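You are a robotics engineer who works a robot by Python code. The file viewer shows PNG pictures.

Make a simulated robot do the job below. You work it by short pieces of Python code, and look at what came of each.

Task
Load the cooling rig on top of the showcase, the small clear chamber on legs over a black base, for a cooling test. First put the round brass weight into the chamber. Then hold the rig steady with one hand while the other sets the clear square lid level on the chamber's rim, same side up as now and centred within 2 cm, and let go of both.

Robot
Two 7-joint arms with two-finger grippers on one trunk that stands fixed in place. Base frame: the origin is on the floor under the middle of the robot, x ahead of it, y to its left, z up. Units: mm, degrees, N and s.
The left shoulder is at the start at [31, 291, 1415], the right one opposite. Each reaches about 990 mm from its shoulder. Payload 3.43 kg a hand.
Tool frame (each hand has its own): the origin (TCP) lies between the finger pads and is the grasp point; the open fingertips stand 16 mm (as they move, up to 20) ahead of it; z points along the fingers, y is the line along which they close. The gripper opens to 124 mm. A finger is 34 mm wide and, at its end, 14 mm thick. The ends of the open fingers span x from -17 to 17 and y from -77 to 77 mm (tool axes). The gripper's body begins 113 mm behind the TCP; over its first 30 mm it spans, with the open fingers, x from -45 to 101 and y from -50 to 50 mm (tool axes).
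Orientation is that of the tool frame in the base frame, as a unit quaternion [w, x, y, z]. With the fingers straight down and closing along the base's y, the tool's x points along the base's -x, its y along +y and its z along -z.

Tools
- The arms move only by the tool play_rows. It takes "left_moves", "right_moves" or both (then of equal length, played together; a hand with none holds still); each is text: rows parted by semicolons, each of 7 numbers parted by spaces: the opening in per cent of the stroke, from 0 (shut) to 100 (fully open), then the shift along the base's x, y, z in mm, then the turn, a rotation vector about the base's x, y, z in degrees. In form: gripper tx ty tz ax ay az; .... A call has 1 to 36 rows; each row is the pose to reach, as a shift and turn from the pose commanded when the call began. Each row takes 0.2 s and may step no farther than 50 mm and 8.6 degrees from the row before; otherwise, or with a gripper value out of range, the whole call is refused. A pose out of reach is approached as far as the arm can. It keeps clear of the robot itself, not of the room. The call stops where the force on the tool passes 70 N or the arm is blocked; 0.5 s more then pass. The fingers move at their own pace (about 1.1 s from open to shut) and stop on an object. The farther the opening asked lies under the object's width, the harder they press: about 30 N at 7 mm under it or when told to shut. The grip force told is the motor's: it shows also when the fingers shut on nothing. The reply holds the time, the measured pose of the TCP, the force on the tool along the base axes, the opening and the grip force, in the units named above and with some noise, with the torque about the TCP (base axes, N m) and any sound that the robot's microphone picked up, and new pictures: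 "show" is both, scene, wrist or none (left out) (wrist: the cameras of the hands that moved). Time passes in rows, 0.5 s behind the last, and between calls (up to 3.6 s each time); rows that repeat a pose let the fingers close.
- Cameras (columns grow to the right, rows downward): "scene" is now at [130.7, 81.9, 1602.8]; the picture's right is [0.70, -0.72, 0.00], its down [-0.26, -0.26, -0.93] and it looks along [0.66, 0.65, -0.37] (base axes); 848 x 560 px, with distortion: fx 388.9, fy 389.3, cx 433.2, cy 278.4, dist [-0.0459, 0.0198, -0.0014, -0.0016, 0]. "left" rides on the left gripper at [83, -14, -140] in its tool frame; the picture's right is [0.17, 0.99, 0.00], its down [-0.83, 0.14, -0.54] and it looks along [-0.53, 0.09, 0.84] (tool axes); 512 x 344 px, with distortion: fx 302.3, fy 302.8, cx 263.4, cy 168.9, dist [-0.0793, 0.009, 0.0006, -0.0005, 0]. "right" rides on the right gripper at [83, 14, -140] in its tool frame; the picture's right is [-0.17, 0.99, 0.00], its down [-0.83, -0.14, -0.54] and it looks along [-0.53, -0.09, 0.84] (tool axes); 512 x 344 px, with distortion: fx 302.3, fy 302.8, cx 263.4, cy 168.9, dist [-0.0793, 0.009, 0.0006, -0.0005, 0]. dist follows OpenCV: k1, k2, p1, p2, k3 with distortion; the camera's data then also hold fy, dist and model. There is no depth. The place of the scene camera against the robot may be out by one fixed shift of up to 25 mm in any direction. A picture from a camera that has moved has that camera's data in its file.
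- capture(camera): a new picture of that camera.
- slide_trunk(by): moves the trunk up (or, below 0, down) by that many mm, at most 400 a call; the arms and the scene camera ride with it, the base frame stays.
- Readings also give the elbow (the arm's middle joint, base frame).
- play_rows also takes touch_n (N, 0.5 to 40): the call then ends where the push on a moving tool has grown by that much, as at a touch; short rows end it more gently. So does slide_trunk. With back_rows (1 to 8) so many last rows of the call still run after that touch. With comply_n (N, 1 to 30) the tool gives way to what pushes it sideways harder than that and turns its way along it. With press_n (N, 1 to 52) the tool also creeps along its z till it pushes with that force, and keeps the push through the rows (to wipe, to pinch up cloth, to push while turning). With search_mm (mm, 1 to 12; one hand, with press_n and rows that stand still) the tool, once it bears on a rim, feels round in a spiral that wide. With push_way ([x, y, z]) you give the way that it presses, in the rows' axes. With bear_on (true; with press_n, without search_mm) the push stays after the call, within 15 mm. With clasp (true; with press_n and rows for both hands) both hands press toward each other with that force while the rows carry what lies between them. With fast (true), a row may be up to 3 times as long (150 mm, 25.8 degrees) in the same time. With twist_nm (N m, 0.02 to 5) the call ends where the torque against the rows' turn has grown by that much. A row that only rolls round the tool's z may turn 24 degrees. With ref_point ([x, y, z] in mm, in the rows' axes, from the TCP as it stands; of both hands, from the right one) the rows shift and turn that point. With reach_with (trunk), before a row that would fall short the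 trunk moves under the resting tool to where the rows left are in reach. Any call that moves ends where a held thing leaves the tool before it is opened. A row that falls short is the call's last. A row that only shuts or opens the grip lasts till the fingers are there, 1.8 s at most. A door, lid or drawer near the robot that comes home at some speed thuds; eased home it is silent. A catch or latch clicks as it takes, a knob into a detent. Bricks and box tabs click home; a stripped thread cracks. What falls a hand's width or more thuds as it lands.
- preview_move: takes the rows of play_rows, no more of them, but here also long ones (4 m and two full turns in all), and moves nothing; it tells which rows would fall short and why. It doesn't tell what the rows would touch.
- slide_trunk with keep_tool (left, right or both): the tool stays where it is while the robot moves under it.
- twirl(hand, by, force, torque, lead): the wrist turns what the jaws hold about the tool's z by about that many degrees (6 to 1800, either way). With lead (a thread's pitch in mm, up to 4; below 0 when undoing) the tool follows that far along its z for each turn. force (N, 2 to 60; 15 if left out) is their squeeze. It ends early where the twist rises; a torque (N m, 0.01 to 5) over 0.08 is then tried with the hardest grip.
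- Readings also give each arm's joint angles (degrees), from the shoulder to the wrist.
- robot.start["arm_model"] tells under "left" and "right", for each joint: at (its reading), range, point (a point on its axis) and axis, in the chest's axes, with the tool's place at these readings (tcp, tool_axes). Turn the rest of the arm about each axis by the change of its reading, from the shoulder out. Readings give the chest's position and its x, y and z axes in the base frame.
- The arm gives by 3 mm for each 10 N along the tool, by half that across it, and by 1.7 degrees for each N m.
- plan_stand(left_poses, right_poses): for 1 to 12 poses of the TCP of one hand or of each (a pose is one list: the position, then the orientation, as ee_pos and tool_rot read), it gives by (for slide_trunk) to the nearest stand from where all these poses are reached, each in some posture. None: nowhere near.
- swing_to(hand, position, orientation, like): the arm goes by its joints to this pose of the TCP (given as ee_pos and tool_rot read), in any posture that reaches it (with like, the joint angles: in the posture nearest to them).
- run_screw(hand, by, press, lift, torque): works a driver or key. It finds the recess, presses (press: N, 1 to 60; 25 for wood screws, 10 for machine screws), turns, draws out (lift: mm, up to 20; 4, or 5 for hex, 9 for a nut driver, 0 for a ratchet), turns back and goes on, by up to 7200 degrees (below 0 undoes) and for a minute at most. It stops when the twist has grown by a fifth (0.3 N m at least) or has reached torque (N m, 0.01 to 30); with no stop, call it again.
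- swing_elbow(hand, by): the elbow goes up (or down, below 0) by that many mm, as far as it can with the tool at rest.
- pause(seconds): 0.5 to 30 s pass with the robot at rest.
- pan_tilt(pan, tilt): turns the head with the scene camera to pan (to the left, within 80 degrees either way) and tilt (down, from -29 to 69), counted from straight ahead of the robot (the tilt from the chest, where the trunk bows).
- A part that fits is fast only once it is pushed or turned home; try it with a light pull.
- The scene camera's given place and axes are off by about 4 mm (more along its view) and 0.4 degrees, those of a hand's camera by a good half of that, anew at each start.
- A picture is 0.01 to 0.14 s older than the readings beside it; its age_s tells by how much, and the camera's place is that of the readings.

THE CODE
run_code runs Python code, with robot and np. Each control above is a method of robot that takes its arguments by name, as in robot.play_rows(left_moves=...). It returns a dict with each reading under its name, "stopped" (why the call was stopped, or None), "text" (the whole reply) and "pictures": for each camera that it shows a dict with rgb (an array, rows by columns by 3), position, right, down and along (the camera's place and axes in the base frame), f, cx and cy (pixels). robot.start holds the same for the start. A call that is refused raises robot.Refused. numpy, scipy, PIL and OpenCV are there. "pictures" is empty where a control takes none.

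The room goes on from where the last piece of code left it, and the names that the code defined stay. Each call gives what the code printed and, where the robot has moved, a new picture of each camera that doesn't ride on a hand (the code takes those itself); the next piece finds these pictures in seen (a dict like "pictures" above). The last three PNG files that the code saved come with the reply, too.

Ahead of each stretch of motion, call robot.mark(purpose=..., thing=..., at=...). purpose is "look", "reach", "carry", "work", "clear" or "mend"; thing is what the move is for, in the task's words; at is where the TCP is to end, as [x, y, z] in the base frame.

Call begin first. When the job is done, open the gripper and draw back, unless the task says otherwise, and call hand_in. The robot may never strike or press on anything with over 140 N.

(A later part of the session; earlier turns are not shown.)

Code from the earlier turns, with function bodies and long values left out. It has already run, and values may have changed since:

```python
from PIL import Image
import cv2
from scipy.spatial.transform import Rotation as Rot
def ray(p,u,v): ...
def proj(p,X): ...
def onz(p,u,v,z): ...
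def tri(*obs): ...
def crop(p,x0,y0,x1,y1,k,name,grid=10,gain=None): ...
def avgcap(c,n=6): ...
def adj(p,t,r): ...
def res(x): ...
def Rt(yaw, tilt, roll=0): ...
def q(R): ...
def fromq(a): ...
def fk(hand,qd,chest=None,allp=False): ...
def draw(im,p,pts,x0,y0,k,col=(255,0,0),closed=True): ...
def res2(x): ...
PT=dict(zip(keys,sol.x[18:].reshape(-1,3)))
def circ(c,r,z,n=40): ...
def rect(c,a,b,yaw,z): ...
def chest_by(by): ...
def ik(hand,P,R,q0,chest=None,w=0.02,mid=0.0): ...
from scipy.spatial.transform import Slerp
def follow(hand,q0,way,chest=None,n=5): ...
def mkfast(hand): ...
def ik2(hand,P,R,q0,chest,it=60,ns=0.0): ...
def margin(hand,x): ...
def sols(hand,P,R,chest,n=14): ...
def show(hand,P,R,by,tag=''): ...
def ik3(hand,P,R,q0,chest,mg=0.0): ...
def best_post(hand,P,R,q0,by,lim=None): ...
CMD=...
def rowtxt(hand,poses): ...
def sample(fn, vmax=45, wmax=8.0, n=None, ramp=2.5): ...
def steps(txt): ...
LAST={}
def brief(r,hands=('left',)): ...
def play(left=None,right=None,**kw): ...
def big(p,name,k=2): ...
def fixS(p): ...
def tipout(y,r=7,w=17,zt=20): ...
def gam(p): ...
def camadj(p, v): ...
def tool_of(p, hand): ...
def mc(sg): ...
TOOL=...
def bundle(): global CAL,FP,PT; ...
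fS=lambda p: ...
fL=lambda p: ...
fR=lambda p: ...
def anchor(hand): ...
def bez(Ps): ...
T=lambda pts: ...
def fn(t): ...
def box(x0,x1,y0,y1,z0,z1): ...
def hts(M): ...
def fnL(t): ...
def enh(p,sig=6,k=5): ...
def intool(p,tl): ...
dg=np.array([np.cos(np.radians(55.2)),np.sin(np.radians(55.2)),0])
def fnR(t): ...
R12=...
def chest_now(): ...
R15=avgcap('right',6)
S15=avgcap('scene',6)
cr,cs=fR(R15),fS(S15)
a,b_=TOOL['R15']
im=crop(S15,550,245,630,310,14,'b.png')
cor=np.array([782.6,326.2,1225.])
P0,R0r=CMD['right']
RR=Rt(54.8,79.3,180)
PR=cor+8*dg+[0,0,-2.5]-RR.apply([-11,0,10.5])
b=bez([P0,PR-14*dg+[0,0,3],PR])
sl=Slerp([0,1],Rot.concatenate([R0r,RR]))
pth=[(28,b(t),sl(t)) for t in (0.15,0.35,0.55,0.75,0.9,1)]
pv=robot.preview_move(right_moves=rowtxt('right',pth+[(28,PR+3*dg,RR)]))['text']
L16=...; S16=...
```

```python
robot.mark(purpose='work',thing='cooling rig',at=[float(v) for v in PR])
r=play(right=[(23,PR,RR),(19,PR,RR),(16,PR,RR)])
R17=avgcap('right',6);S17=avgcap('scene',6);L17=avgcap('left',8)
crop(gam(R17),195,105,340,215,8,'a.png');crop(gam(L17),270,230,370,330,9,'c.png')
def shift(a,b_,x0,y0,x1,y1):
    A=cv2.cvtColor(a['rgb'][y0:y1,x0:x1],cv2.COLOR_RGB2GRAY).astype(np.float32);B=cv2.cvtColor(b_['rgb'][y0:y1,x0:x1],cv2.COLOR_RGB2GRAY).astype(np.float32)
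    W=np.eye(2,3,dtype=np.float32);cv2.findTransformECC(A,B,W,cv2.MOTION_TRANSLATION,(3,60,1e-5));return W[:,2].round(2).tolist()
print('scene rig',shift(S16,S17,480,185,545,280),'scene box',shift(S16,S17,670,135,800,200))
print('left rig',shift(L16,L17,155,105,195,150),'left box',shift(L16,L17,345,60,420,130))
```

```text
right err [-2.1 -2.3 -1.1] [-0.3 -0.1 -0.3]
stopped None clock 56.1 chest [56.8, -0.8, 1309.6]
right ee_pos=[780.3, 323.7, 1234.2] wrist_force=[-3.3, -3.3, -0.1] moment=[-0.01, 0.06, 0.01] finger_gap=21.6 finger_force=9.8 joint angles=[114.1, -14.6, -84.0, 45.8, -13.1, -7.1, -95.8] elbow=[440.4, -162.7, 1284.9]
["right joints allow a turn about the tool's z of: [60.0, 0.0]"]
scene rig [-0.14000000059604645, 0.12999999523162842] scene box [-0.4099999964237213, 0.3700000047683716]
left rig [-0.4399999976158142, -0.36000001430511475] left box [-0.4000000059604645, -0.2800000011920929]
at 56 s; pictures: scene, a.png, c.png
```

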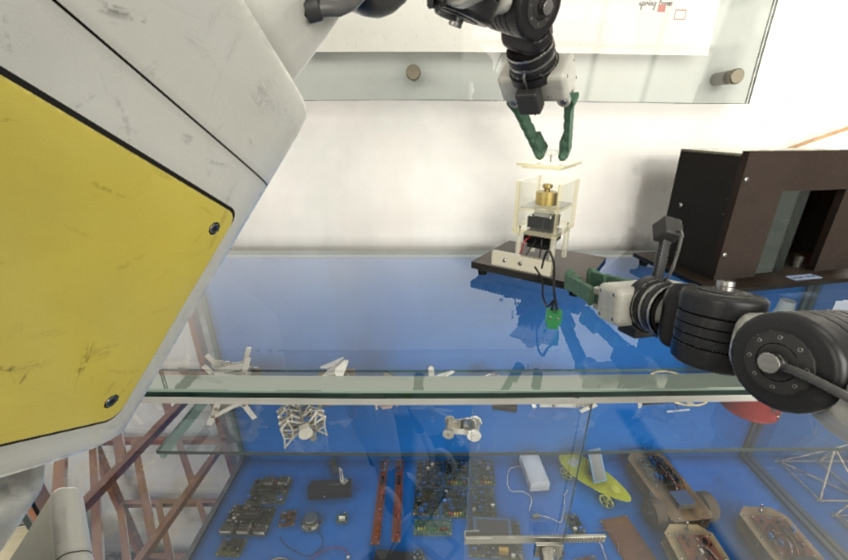

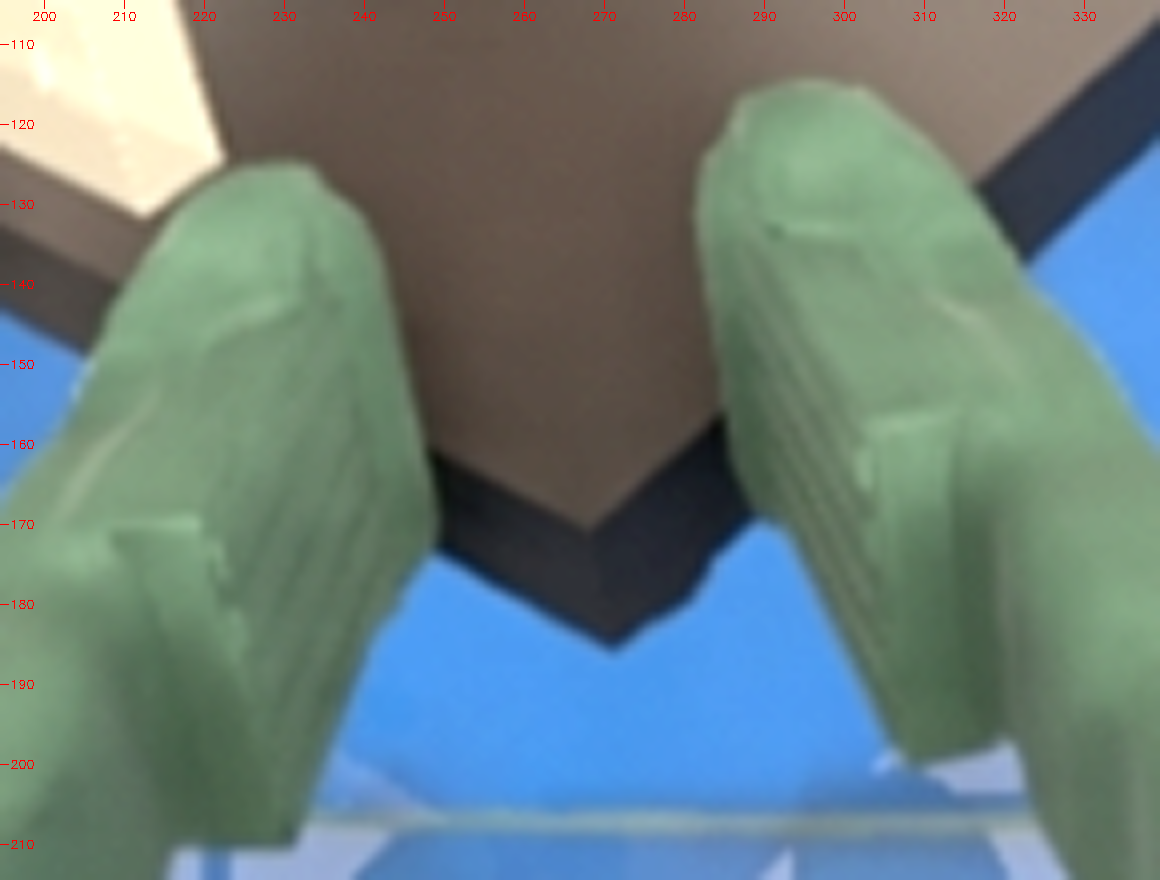

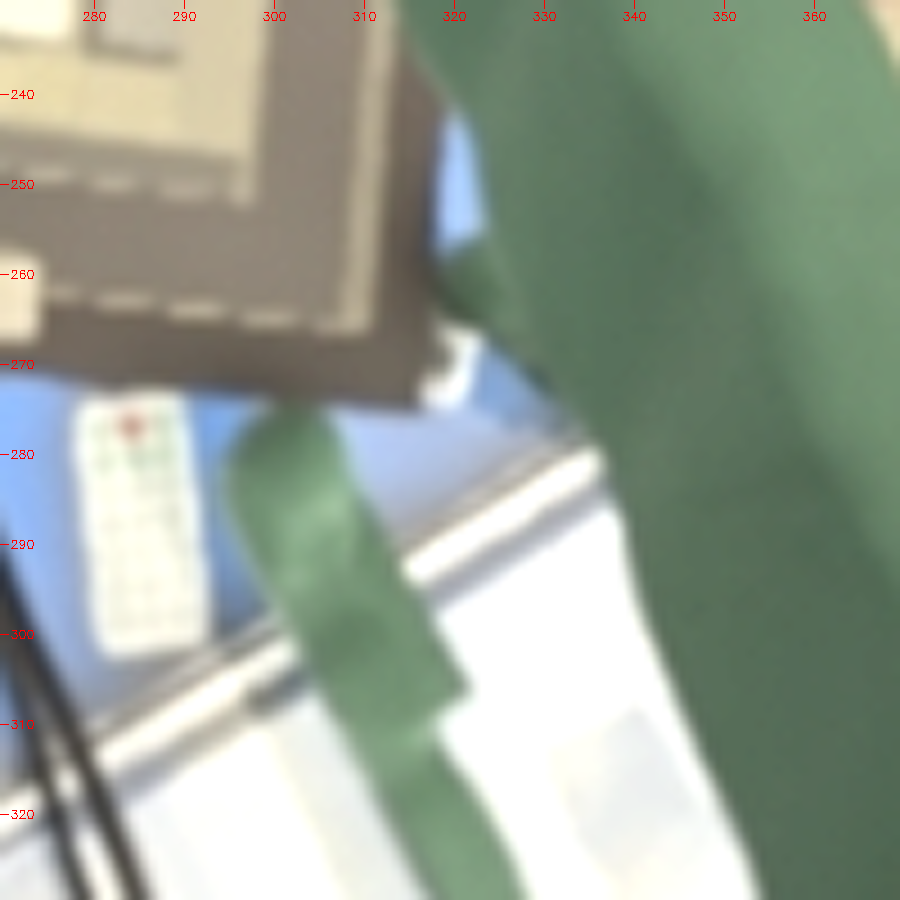

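```python
r=play(right=[(16,PR,RR)]*3,press_n=3.6,bear_on=True);brief(r)
L18=avgcap('left',14);S18=avgcap('scene',8);R18=avgcap('right',4)
TOOL['L18']=(np.array(LAST['left_ee_pos']),fromq(LAST['left_tool_rot']))
crop(enh(L18,6,2.5),192,78,330,135,10,'a.png');crop(enh(L18,6,2.5),168,205,328,282,9,'b.png');crop(S18,505,140,595,215,13,'c.png',gain=True)
```

```text
right err [-2.1 -2.4 -1.1] [-0.  -0.4 -0.4]
stopped None clock 56.9 chest [56.6, -0.7, 1309.6]
right ee_pos=[780.3, 323.6, 1234.2] wrist_force=[-2.6, -3.0, 0.5] moment=[0.0, 0.01, 0.0] finger_gap=21.4 finger_force=5.3 joint angles=[113.8, -14.5, -84.1, 46.0, -12.6, -7.2, -96.0] elbow=[441.7, -163.4, 1284.9]
["right joints allow a turn about the tool's z of: [70.0, 0.0]"]
stopped None clock 56.9 chest [56.6, -0.7, 1309.6]
left ee_pos=[838.0, 438.3, 1431.9] wrist_force=[1.2, -0.2, -0.9] moment=[0.03, 0.02, 0.03] finger_gap=25.3 finger_force=27.2 joint angles=[167.5, -0.6, 146.1, 54.2, 34.3, 37.2, 26.5] elbow=[339.2, 304.9, 1581.7]
at 57 s; pictures: scene, a.png, b.png, c.png
```

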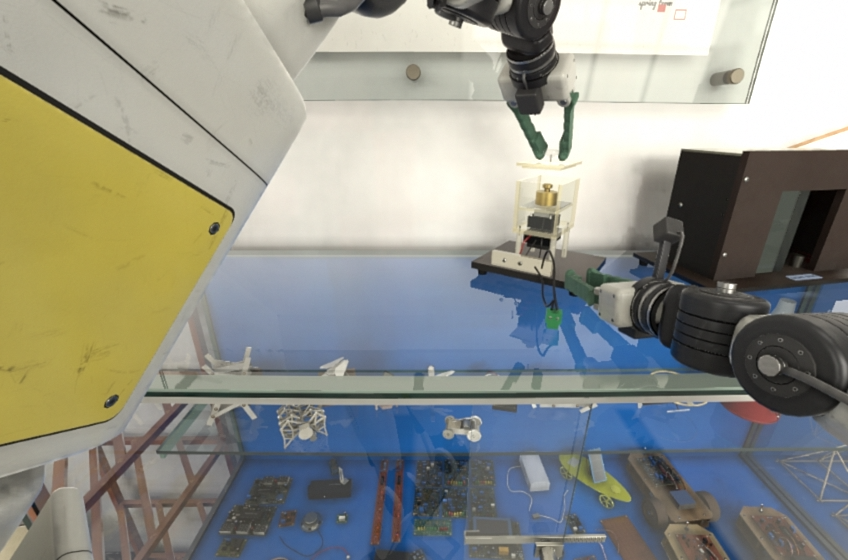

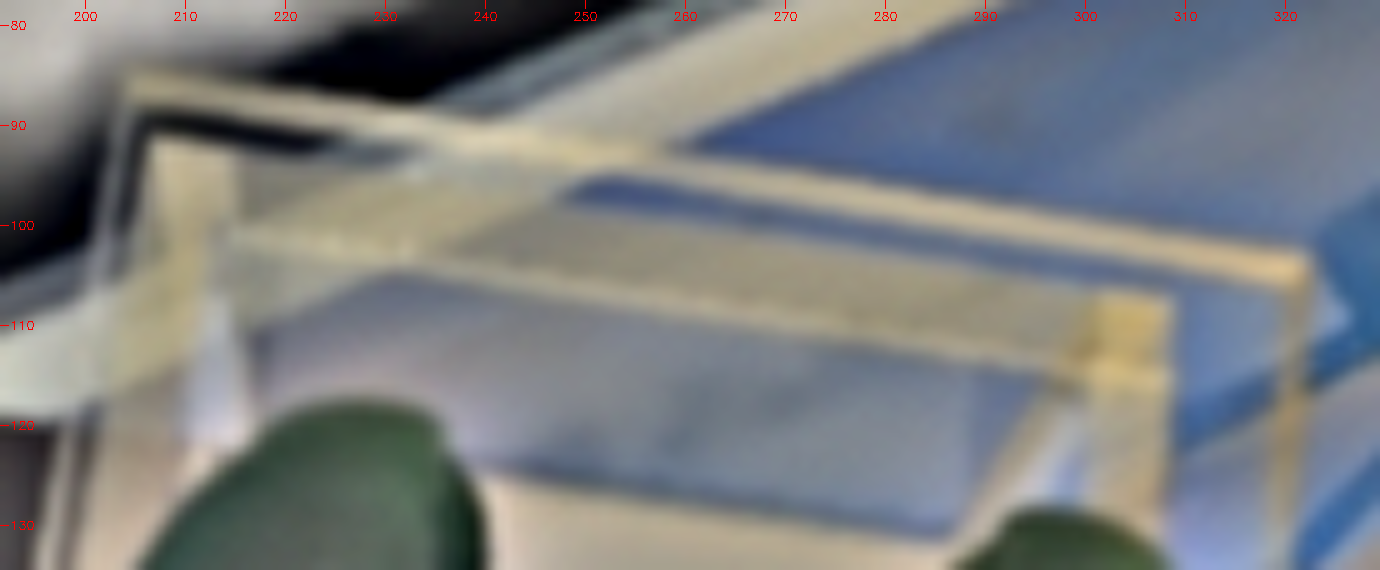

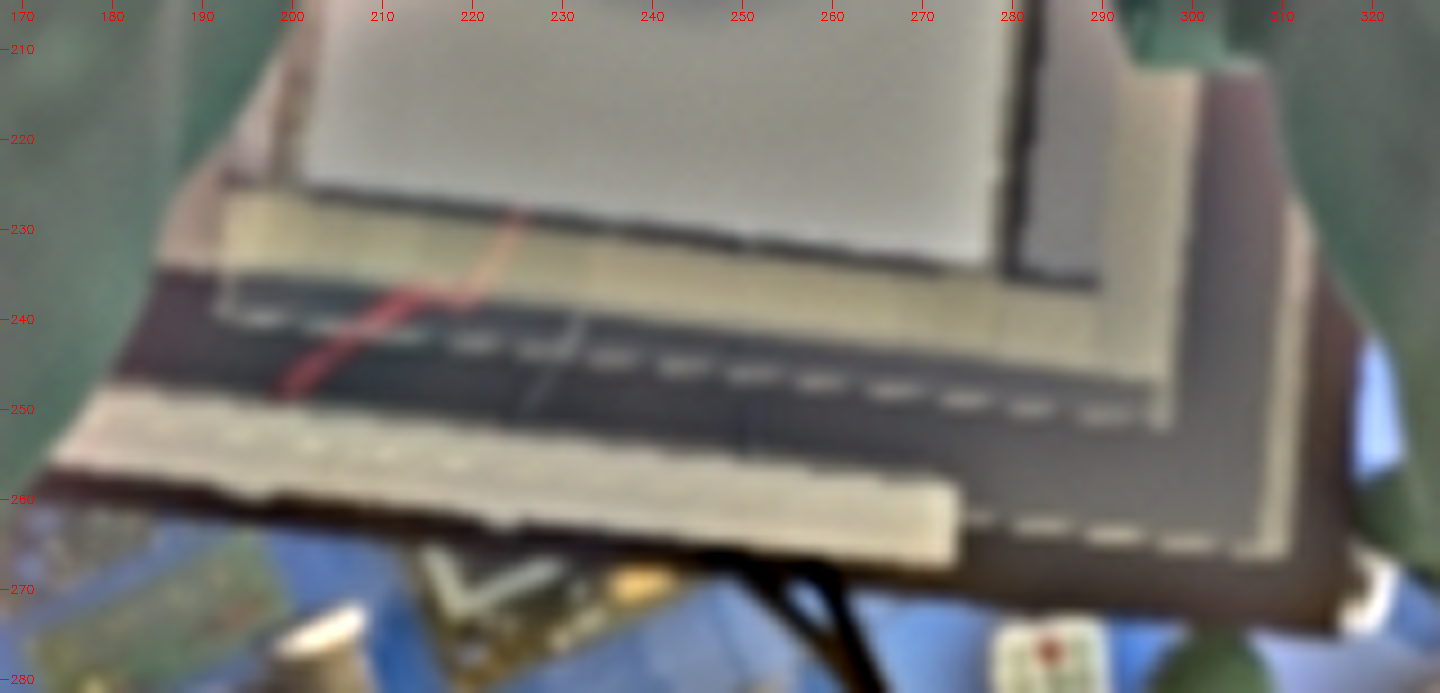

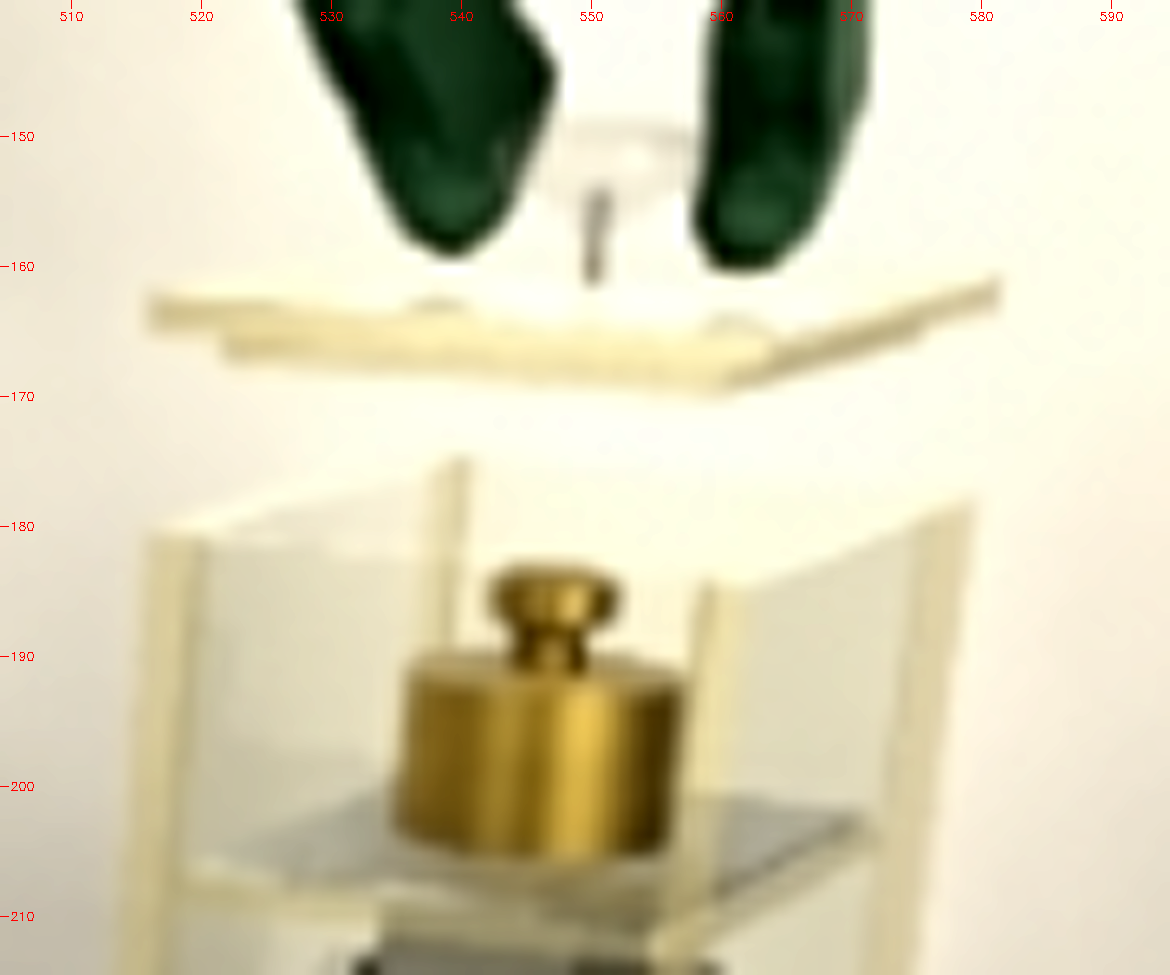

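```python
cl=fL(L18);cs=fS(S18)
def rfit(c,obs,z):
    A=np.array([onz(c,*o,z) for o in obs])
    ya=(np.degrees(np.arctan2(*(A[1]-A[2])[1::-1]))+np.degrees(np.arctan2(*(A[0]-A[1])[1::-1]))-90)/2
    return (A[0]+A[2])/2,round(float(ya),2),round(float(np.linalg.norm(A[0]-A[1])),1),round(float(np.linalg.norm(A[1]-A[2])),1)
lidpx=[(203.8,84.5),(322.7,103.2),(310.6,266.5)];rimpx=[(206.7,90.8),(309,107.2),(297.7,247.3)]
for z in (1405,1407,1409):print('lid',rfit(cl,lidpx,z),'plug',rfit(cl,[(214,100),(308.8,114.7),(297.5,252)],z-5))
for z in (1373,1375,1377):print('rim',rfit(cl,rimpx,z))
print('lid BR',tri((cl,*lidpx[1]),(cs,581.3,160.8)),'FR',tri((cl,*lidpx[2]),(cs,563.7,165)))
print('rim BR',tri((cl,*rimpx[1]),(cs,579.5,177.8)),'FR',tri((cl,*rimpx[2]),(cs,562.5,184.5)))
print(cl['position'],tool_of(L18,'left')[0],TOOL['L18'][0])
```

```text
lid (array([ 841.1,  437.8, 1405. ]), 10.44, 81.1, 107.4) plug (array([ 841.1,  437.8, 1400. ]), 10.43, 65.5, 92.1)
lid (array([ 840.7,  437.8, 1407. ]), 10.44, 80.2, 106.3) plug (array([ 840.6,  437.8, 1402. ]), 10.43, 64.8, 91.1)
lid (array([ 840.2,  437.9, 1409. ]), 10.44, 79.3, 105.1) plug (array([ 840.2,  437.9, 1404. ]), 10.43, 64.1, 90.1)
rim (array([ 851. ,  441.3, 1373. ]), 10.36, 81.1, 108.2)
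rim (array([ 850.6,  441.3, 1375. ]), 10.36, 80.3, 107.2)
rim (array([ 850.1,  441.3, 1377. ]), 10.36, 79.6, 106.2)
lid BR (array([ 899.9,  408.3, 1407.2]), [0.23664112224395045, 0.2366411222440465]) FR (array([ 795.6,  388.9, 1407.5]), [0.0953446423617998, 0.09534464236196025])
rim BR (array([ 909.5,  412. , 1376.4]), [0.14171547271098325, 0.14171547271102528]) FR (array([ 805. ,  392.1, 1376.2]), [0.09959567733154641, 0.09959567733170031])
[ 800.8  442.8 1590.9] [ 840.3  439.1 1430.2] [ 838.   438.3 1431.9]
at 57 s; pictures: none, as the robot has not moved
```

```python
P0,Rl_=CMD['left']
Rset=Rot.from_euler('z',-0.1,degrees=True)*Rt(10.2,45.0,180)
Pa=P0+[9.7,3.5,-19]
robot.mark(purpose='carry',thing='clear square lid',at=[float(v) for v in Pa-[0,0,7.3]])
b=bez([P0,Pa+[0,0,12],Pa]);sl=Slerp([0,1],Rot.concatenate([Rl_,Rset]))
pth=[(13,b(t),sl(t)) for t in (0.2,0.5,0.8,1)]
pv=robot.preview_move(left_moves=rowtxt('left',pth+[(13,Pa-[0,0,10],Rset)]))['text'];print(pv)
if pv.startswith('every'):
    r=play(left=pth);brief(r,('right',))
    L19=avgcap('left',14);S19=avgcap('scene',8)
    crop(enh(L19,6,2.5),192,75,330,132,10,'a.png');crop(enh(L19,6,2.5),168,215,328,292,9,'b.png');crop(S19,505,145,595,220,13,'c.png',gain=True)
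```

```text
every row is in reach
left err [-0.1  0.1 -0.3] [-0.   0.2  0.1]
stopped None clock 59.0 chest [57.7, -0.0, 1307.2]
left ee_pos=[850.2, 443.1, 1411.7] wrist_force=[0.2, 0.0, -1.0] moment=[-0.02, 0.02, -0.01] finger_gap=25.3 finger_force=26.7 joint angles=[164.4, -1.3, 140.6, 51.8, 40.1, 34.1, 31.7] elbow=[357.9, 303.6, 1562.9]
["left joints allow a turn about the tool's z of: [0.0, -140.0]"]
stopped None clock 59.0 chest [57.7, -0.0, 1307.2]
right ee_pos=[780.3, 323.5, 1234.2] wrist_force=[-3.1, -3.9, -0.2] moment=[-0.04, 0.01, 0.01] finger_gap=21.4 finger_force=4.9 joint angles=[114.3, -14.3, -83.9, 46.6, -12.8, -7.5, -95.9] elbow=[440.2, -162.7, 1284.0]
at 59 s; pictures: scene, a.png, b.png, c.png
```

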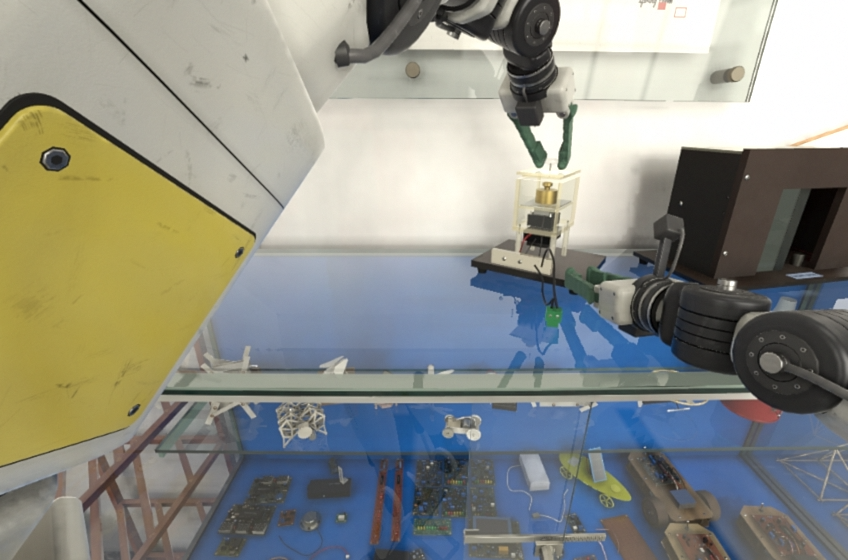

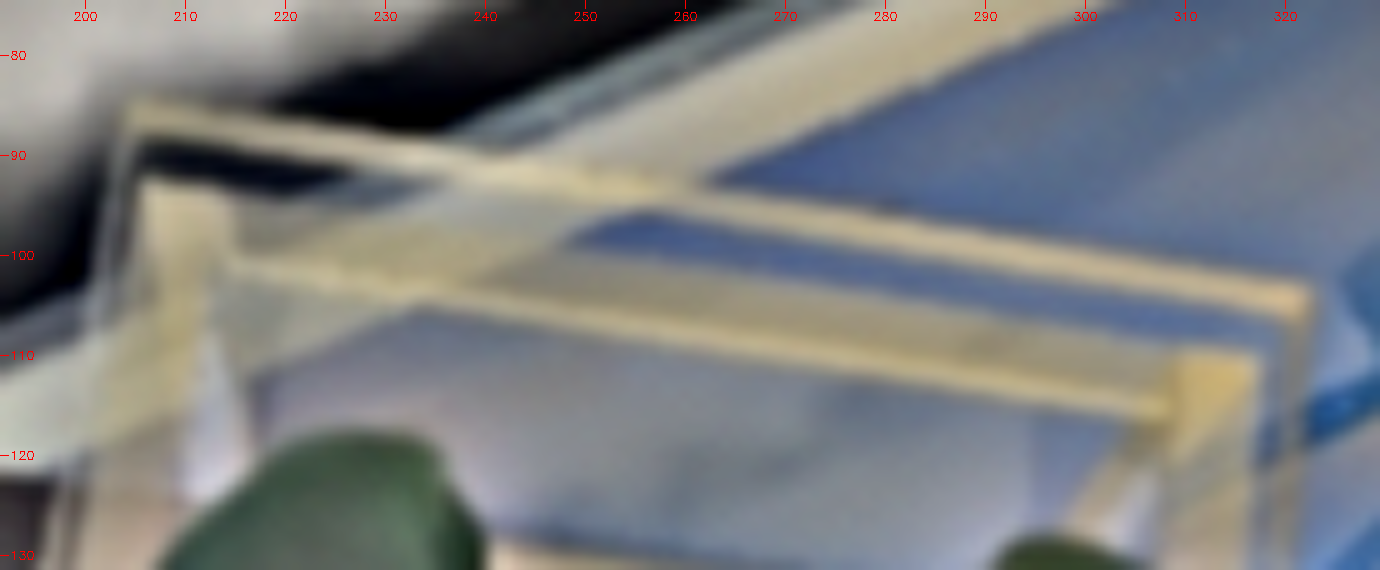

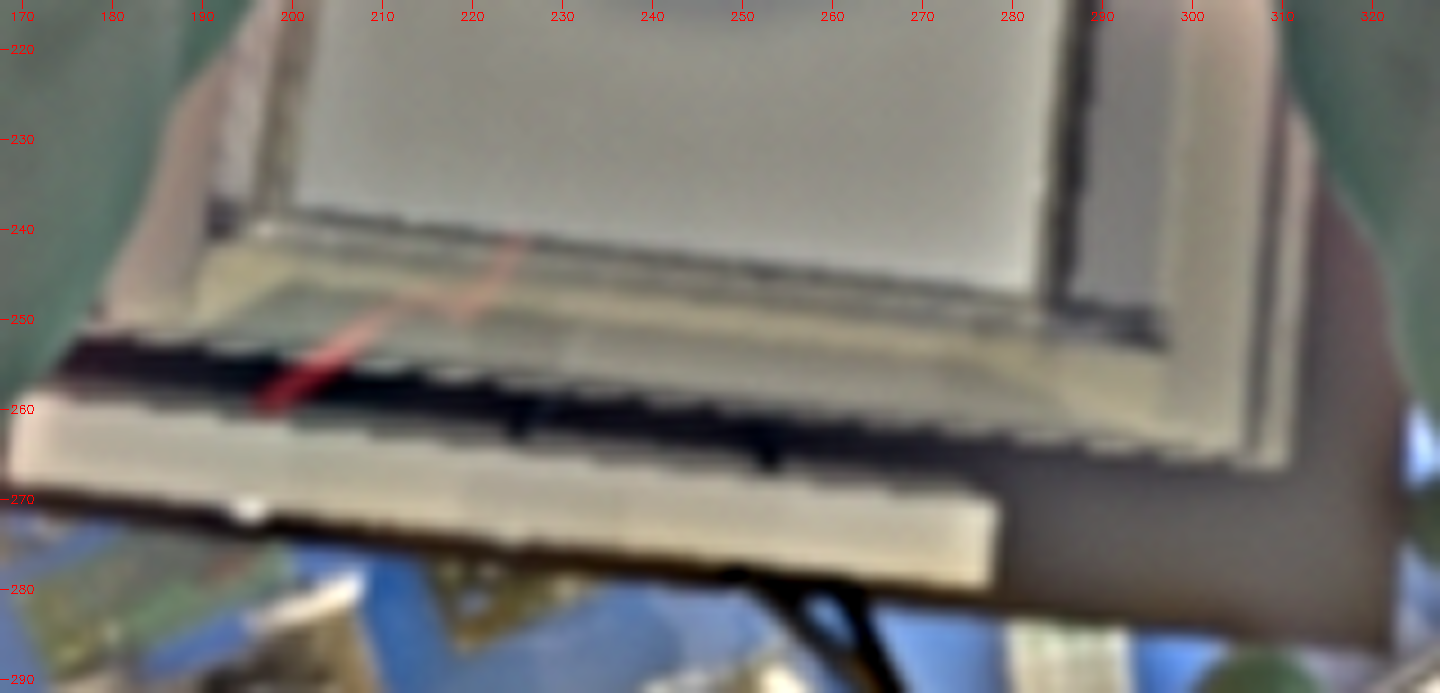

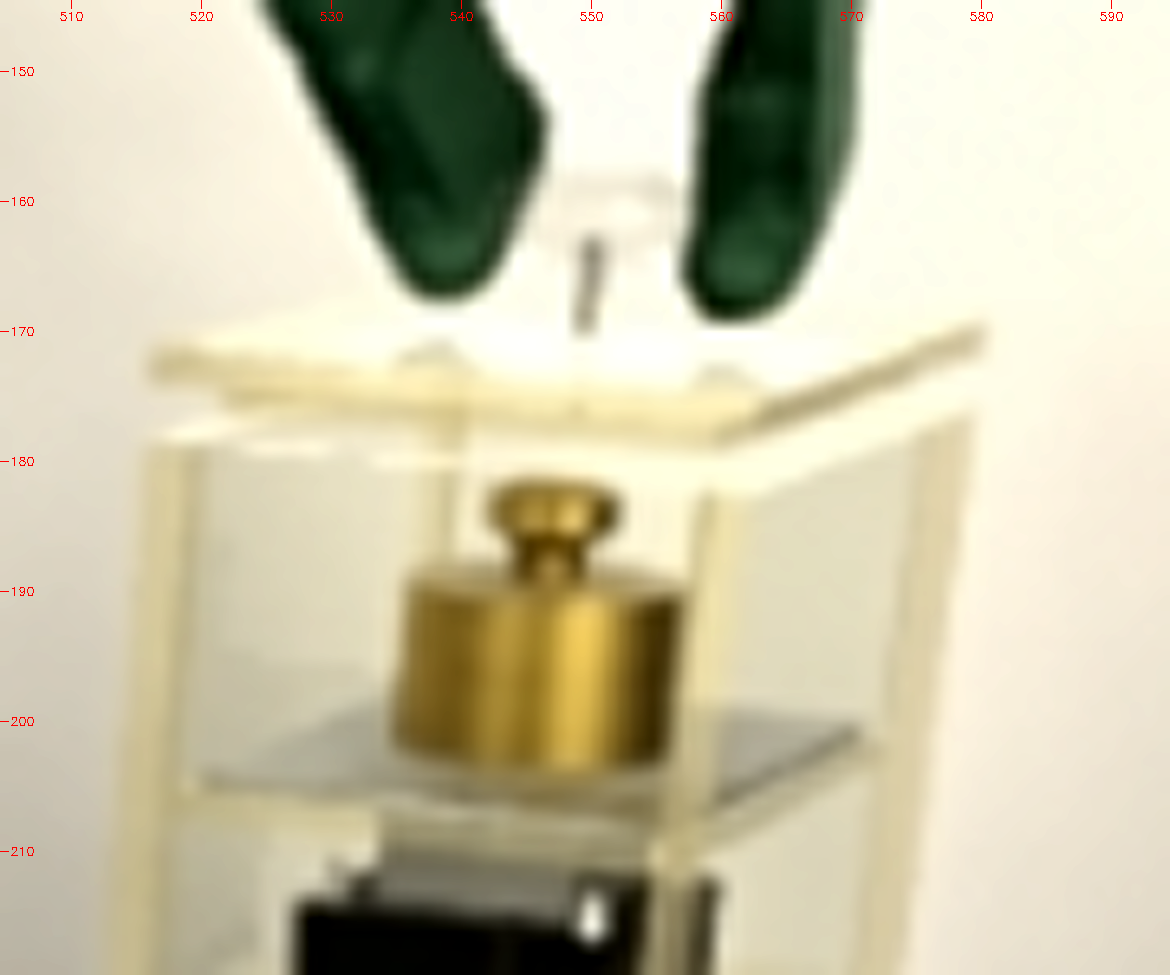

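```python
cl=fL(L19)
A=rfit(cl,lidpx,1388);B=rfit(cl,[(205.5,92),(317.5,110),(306,264.7)],1376.2);print(A,B);dd=(B[0]-A[0])*[1,1,0];print(dd.round(2).tolist())
if np.linalg.norm(dd)<2.5:
    P0=CMD['left'][0]+dd
    pth=[(13,P0-[0,0,z],Rset) for z in (1,2.2,3.4,4.6,5.6,6.5,7.3,8,8.7,9.4,10.1,10.8,11.5)]
    r=play(left=pth,touch_n=3);brief(r,('right',))
    L20=avgcap('left',14);S20=avgcap('scene',8)
    crop(enh(L20,6,2.5),192,75,330,132,10,'a.png');crop(enh(L20,6,2.5),168,225,345,310,8,'b.png');crop(S20,505,145,595,220,13,'c.png',gain=True)
```

```text
(array([ 850.4,  442. , 1388. ]), 10.35, 80.1, 106.1) (array([ 850.6,  441.8, 1376.2]), 10.28, 79.7, 106.2)
[0.23, -0.22, -0.0]
left err [-2.  -1.   4.5] [ 0.   0.2 -0. ]
stopped stopped in row 10 (left hand): the force on the tool changed by as much as was asked; the commanded pose now lies on the row's line, as far along as the tool got clock 61.5 chest [57.5, -0.4, 1307.2]
left ee_pos=[848.5, 441.8, 1405.0] wrist_force=[0.2, -0.2, -0.7] moment=[-0.02, 0.0, 0.03] finger_gap=25.3 finger_force=26.9 joint angles=[164.2, -1.9, 140.2, 53.1, 40.0, 32.9, 31.5] elbow=[356.3, 298.1, 1561.9]
["left joints allow a turn about the tool's z of: [0.0, -140.0]", "stopped in row 10 (left hand): the force on the tool changed by as much as was asked; the commanded pose now lies on the row's line, as far along as the tool got"]
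stopped stopped in row 10 (left hand): the force on the tool changed by as much as was asked; the commanded pose now lies on the row's line, as far along as the tool got clock 61.5 chest [57.5, -0.4, 1307.2]
right ee_pos=[780.4, 323.4, 1234.3] wrist_force=[-3.8, -3.2, 0.3] moment=[-0.06, 0.04, 0.01] finger_gap=20.8 finger_force=4.1 joint angles=[114.4, -14.4, -83.9, 46.4, -12.9, -7.4, -95.9] elbow=[443.5, -165.5, 1285.0]
at 61 s; pictures: scene, a.png, b.png, c.png
```

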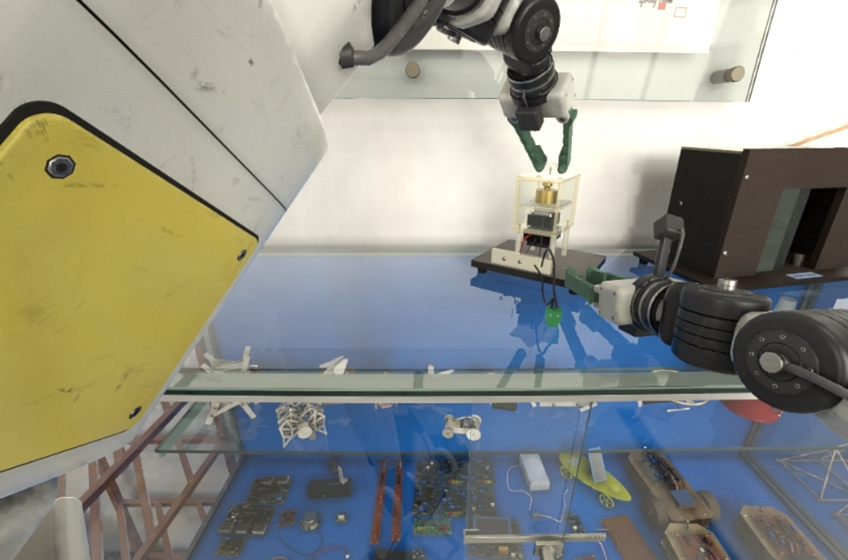

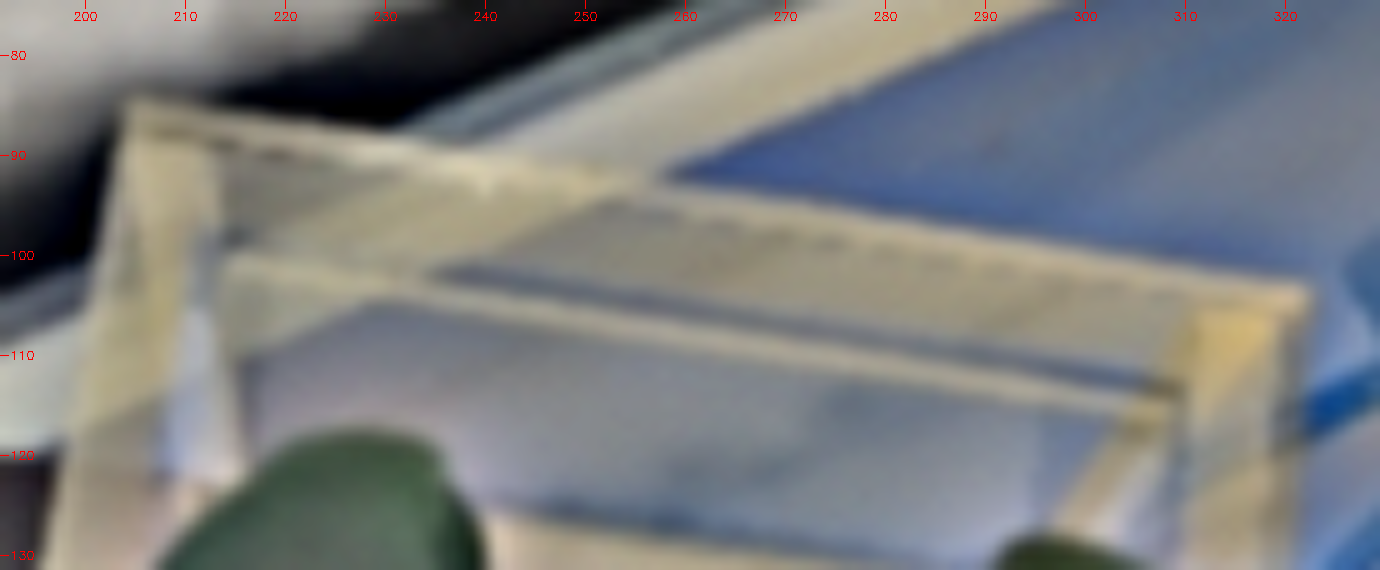

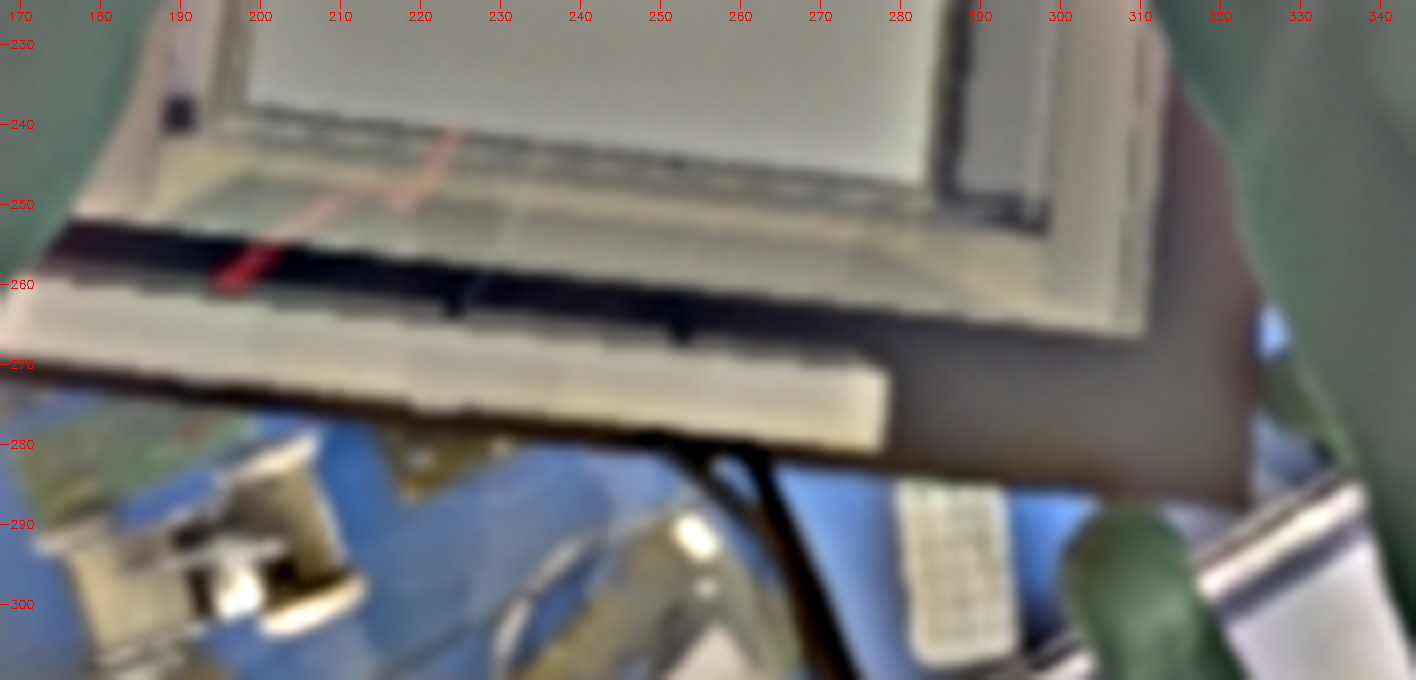

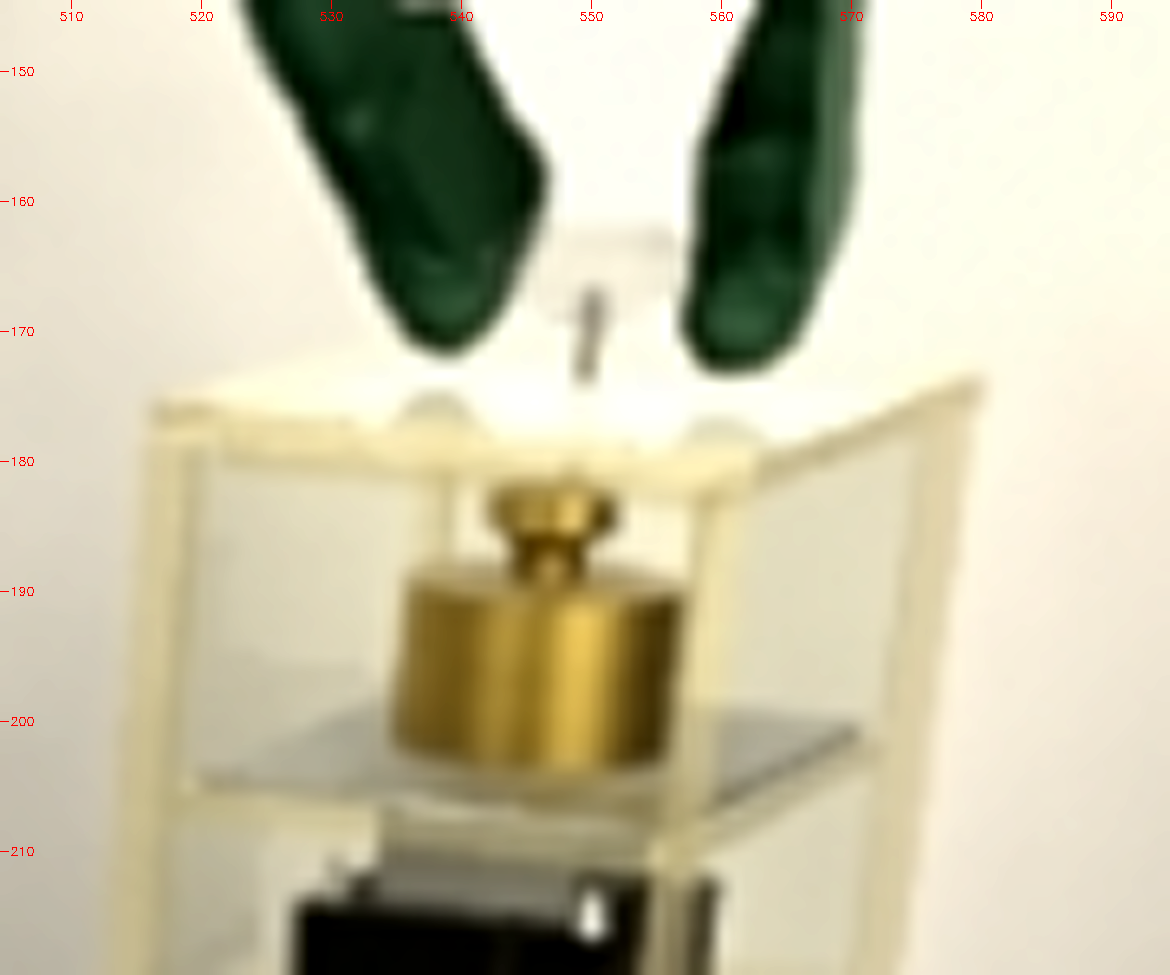

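```python
CMD['left']=(np.array(LAST['left_ee_pos']),Rset);P0=CMD['left'][0]
for end,hd,tl in (([-70,30,70],10,45),([-60,50,70],10,50),([-70,40,75],5,52),([-50,40,80],10,55),([-80,60,65],10,38),([-80,20,65],5,35),([-90,0,65],0,32)):
    b=bez([P0,P0+[0,0,45],P0+end])
    ret=sample(lambda t:(36,b(t),Rt(10.1+(hd-10.1)*t**2,45+(tl-45)*t**2,180)),vmax=30,ramp=2.5)
    print(end,hd,tl,len(ret),robot.preview_move(left_moves=rowtxt('left',ret))['text'][:170])
```

```text
[-70, 30, 70] 10 45 6 left hand would fall short: row 4, 5, 6 (row 4: the arm would meet the robot's body; short by 6.0 mm and 0.0 degrees; another posture of the arm reaches the last pose; wi
[-60, 50, 70] 10 50 6 left hand would fall short: row 4, 5, 6 (row 4: the arm would meet the robot's body; short by 11.0 mm and 1.0 degrees; another posture of the arm reaches the last pose; w
[-70, 40, 75] 5 52 6 left hand would fall short: row 4, 5, 6 (row 4: the arm would meet the robot's body; short by 27.0 mm and 2.0 degrees; another posture of the arm reaches the last pose; w
[-50, 40, 80] 10 55 6 left hand would fall short: row 4, 5, 6 (row 4: the arm would meet the robot's body; short by 27.0 mm and 3.0 degrees; another posture of the arm reaches the last pose; w
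[-80, 60, 65] 10 38 7 every row is in reach
[-80, 20, 65] 5 35 6 every row is in reach
[-90, 0, 65] 0 32 7 left hand would fall short: row 7 (row 7: joint 3 at its end (1 is at the shoulder); short by 4.0 mm and 1.0 degrees; another posture of the arm reaches the last pose; wi
at 61 s; pictures: scene
```

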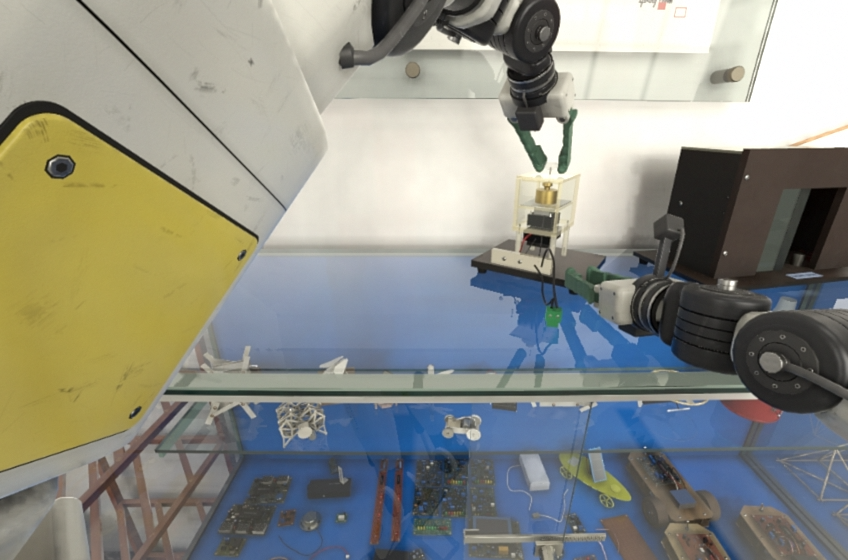

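```python
end=np.array([-95,45,70.]);hd,tl=10,35
Ps=P0-[0,0,1.1];b=bez([Ps,P0+[0,0,50],P0+end])
ret=sample(lambda t:(38+62*t**1.5,b(t),Rt(10.1+(hd-10.1)*t**2,45+(tl-45)*t**2,180)),vmax=30,ramp=2.5)
pth=[(13,Ps,Rset),(25,Ps,Rset),(38,Ps,Rset)]+ret
pv=robot.preview_move(left_moves=rowtxt('left',pth))['text'];print(pv)
if pv.startswith('every'):
    robot.mark(purpose='clear',thing='clear square lid',at=[float(v) for v in P0+end])
    r=play(left=pth);brief(r,('right',))
    L21=avgcap('left',8);S21=avgcap('scene',8)
    big(L21,'a.png');crop(S21,505,145,595,220,13,'c.png',gain=True)
```

```text
every row is in reach
left err [ 1.9  1.3 -2. ] [ 0.1 -0.2  0.1]
stopped None clock 64.8 chest [57.7, -0.1, 1307.2]
left ee_pos=[755.4, 488.1, 1473.0] wrist_force=[-0.1, 0.5, 0.5] moment=[-0.01, 0.0, -0.01] finger_gap=123.9 finger_force=0.0 joint angles=[167.8, 8.0, 132.6, 35.3, 69.7, 49.3, 50.7] elbow=[332.9, 367.8, 1576.3]
["left joints allow a turn about the tool's z of: [240.0, -120.0]"]
stopped None clock 64.8 chest [57.7, -0.1, 1307.2]
right ee_pos=[780.5, 323.3, 1234.4] wrist_force=[-2.8, -2.1, -0.4] moment=[-0.04, 0.04, 0.02] finger_gap=20.4 finger_force=3.2 joint angles=[114.4, -14.3, -83.9, 46.6, -12.8, -7.5, -95.9] elbow=[438.4, -164.2, 1285.7]
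at 65 s; pictures: scene, a.png, c.png
```

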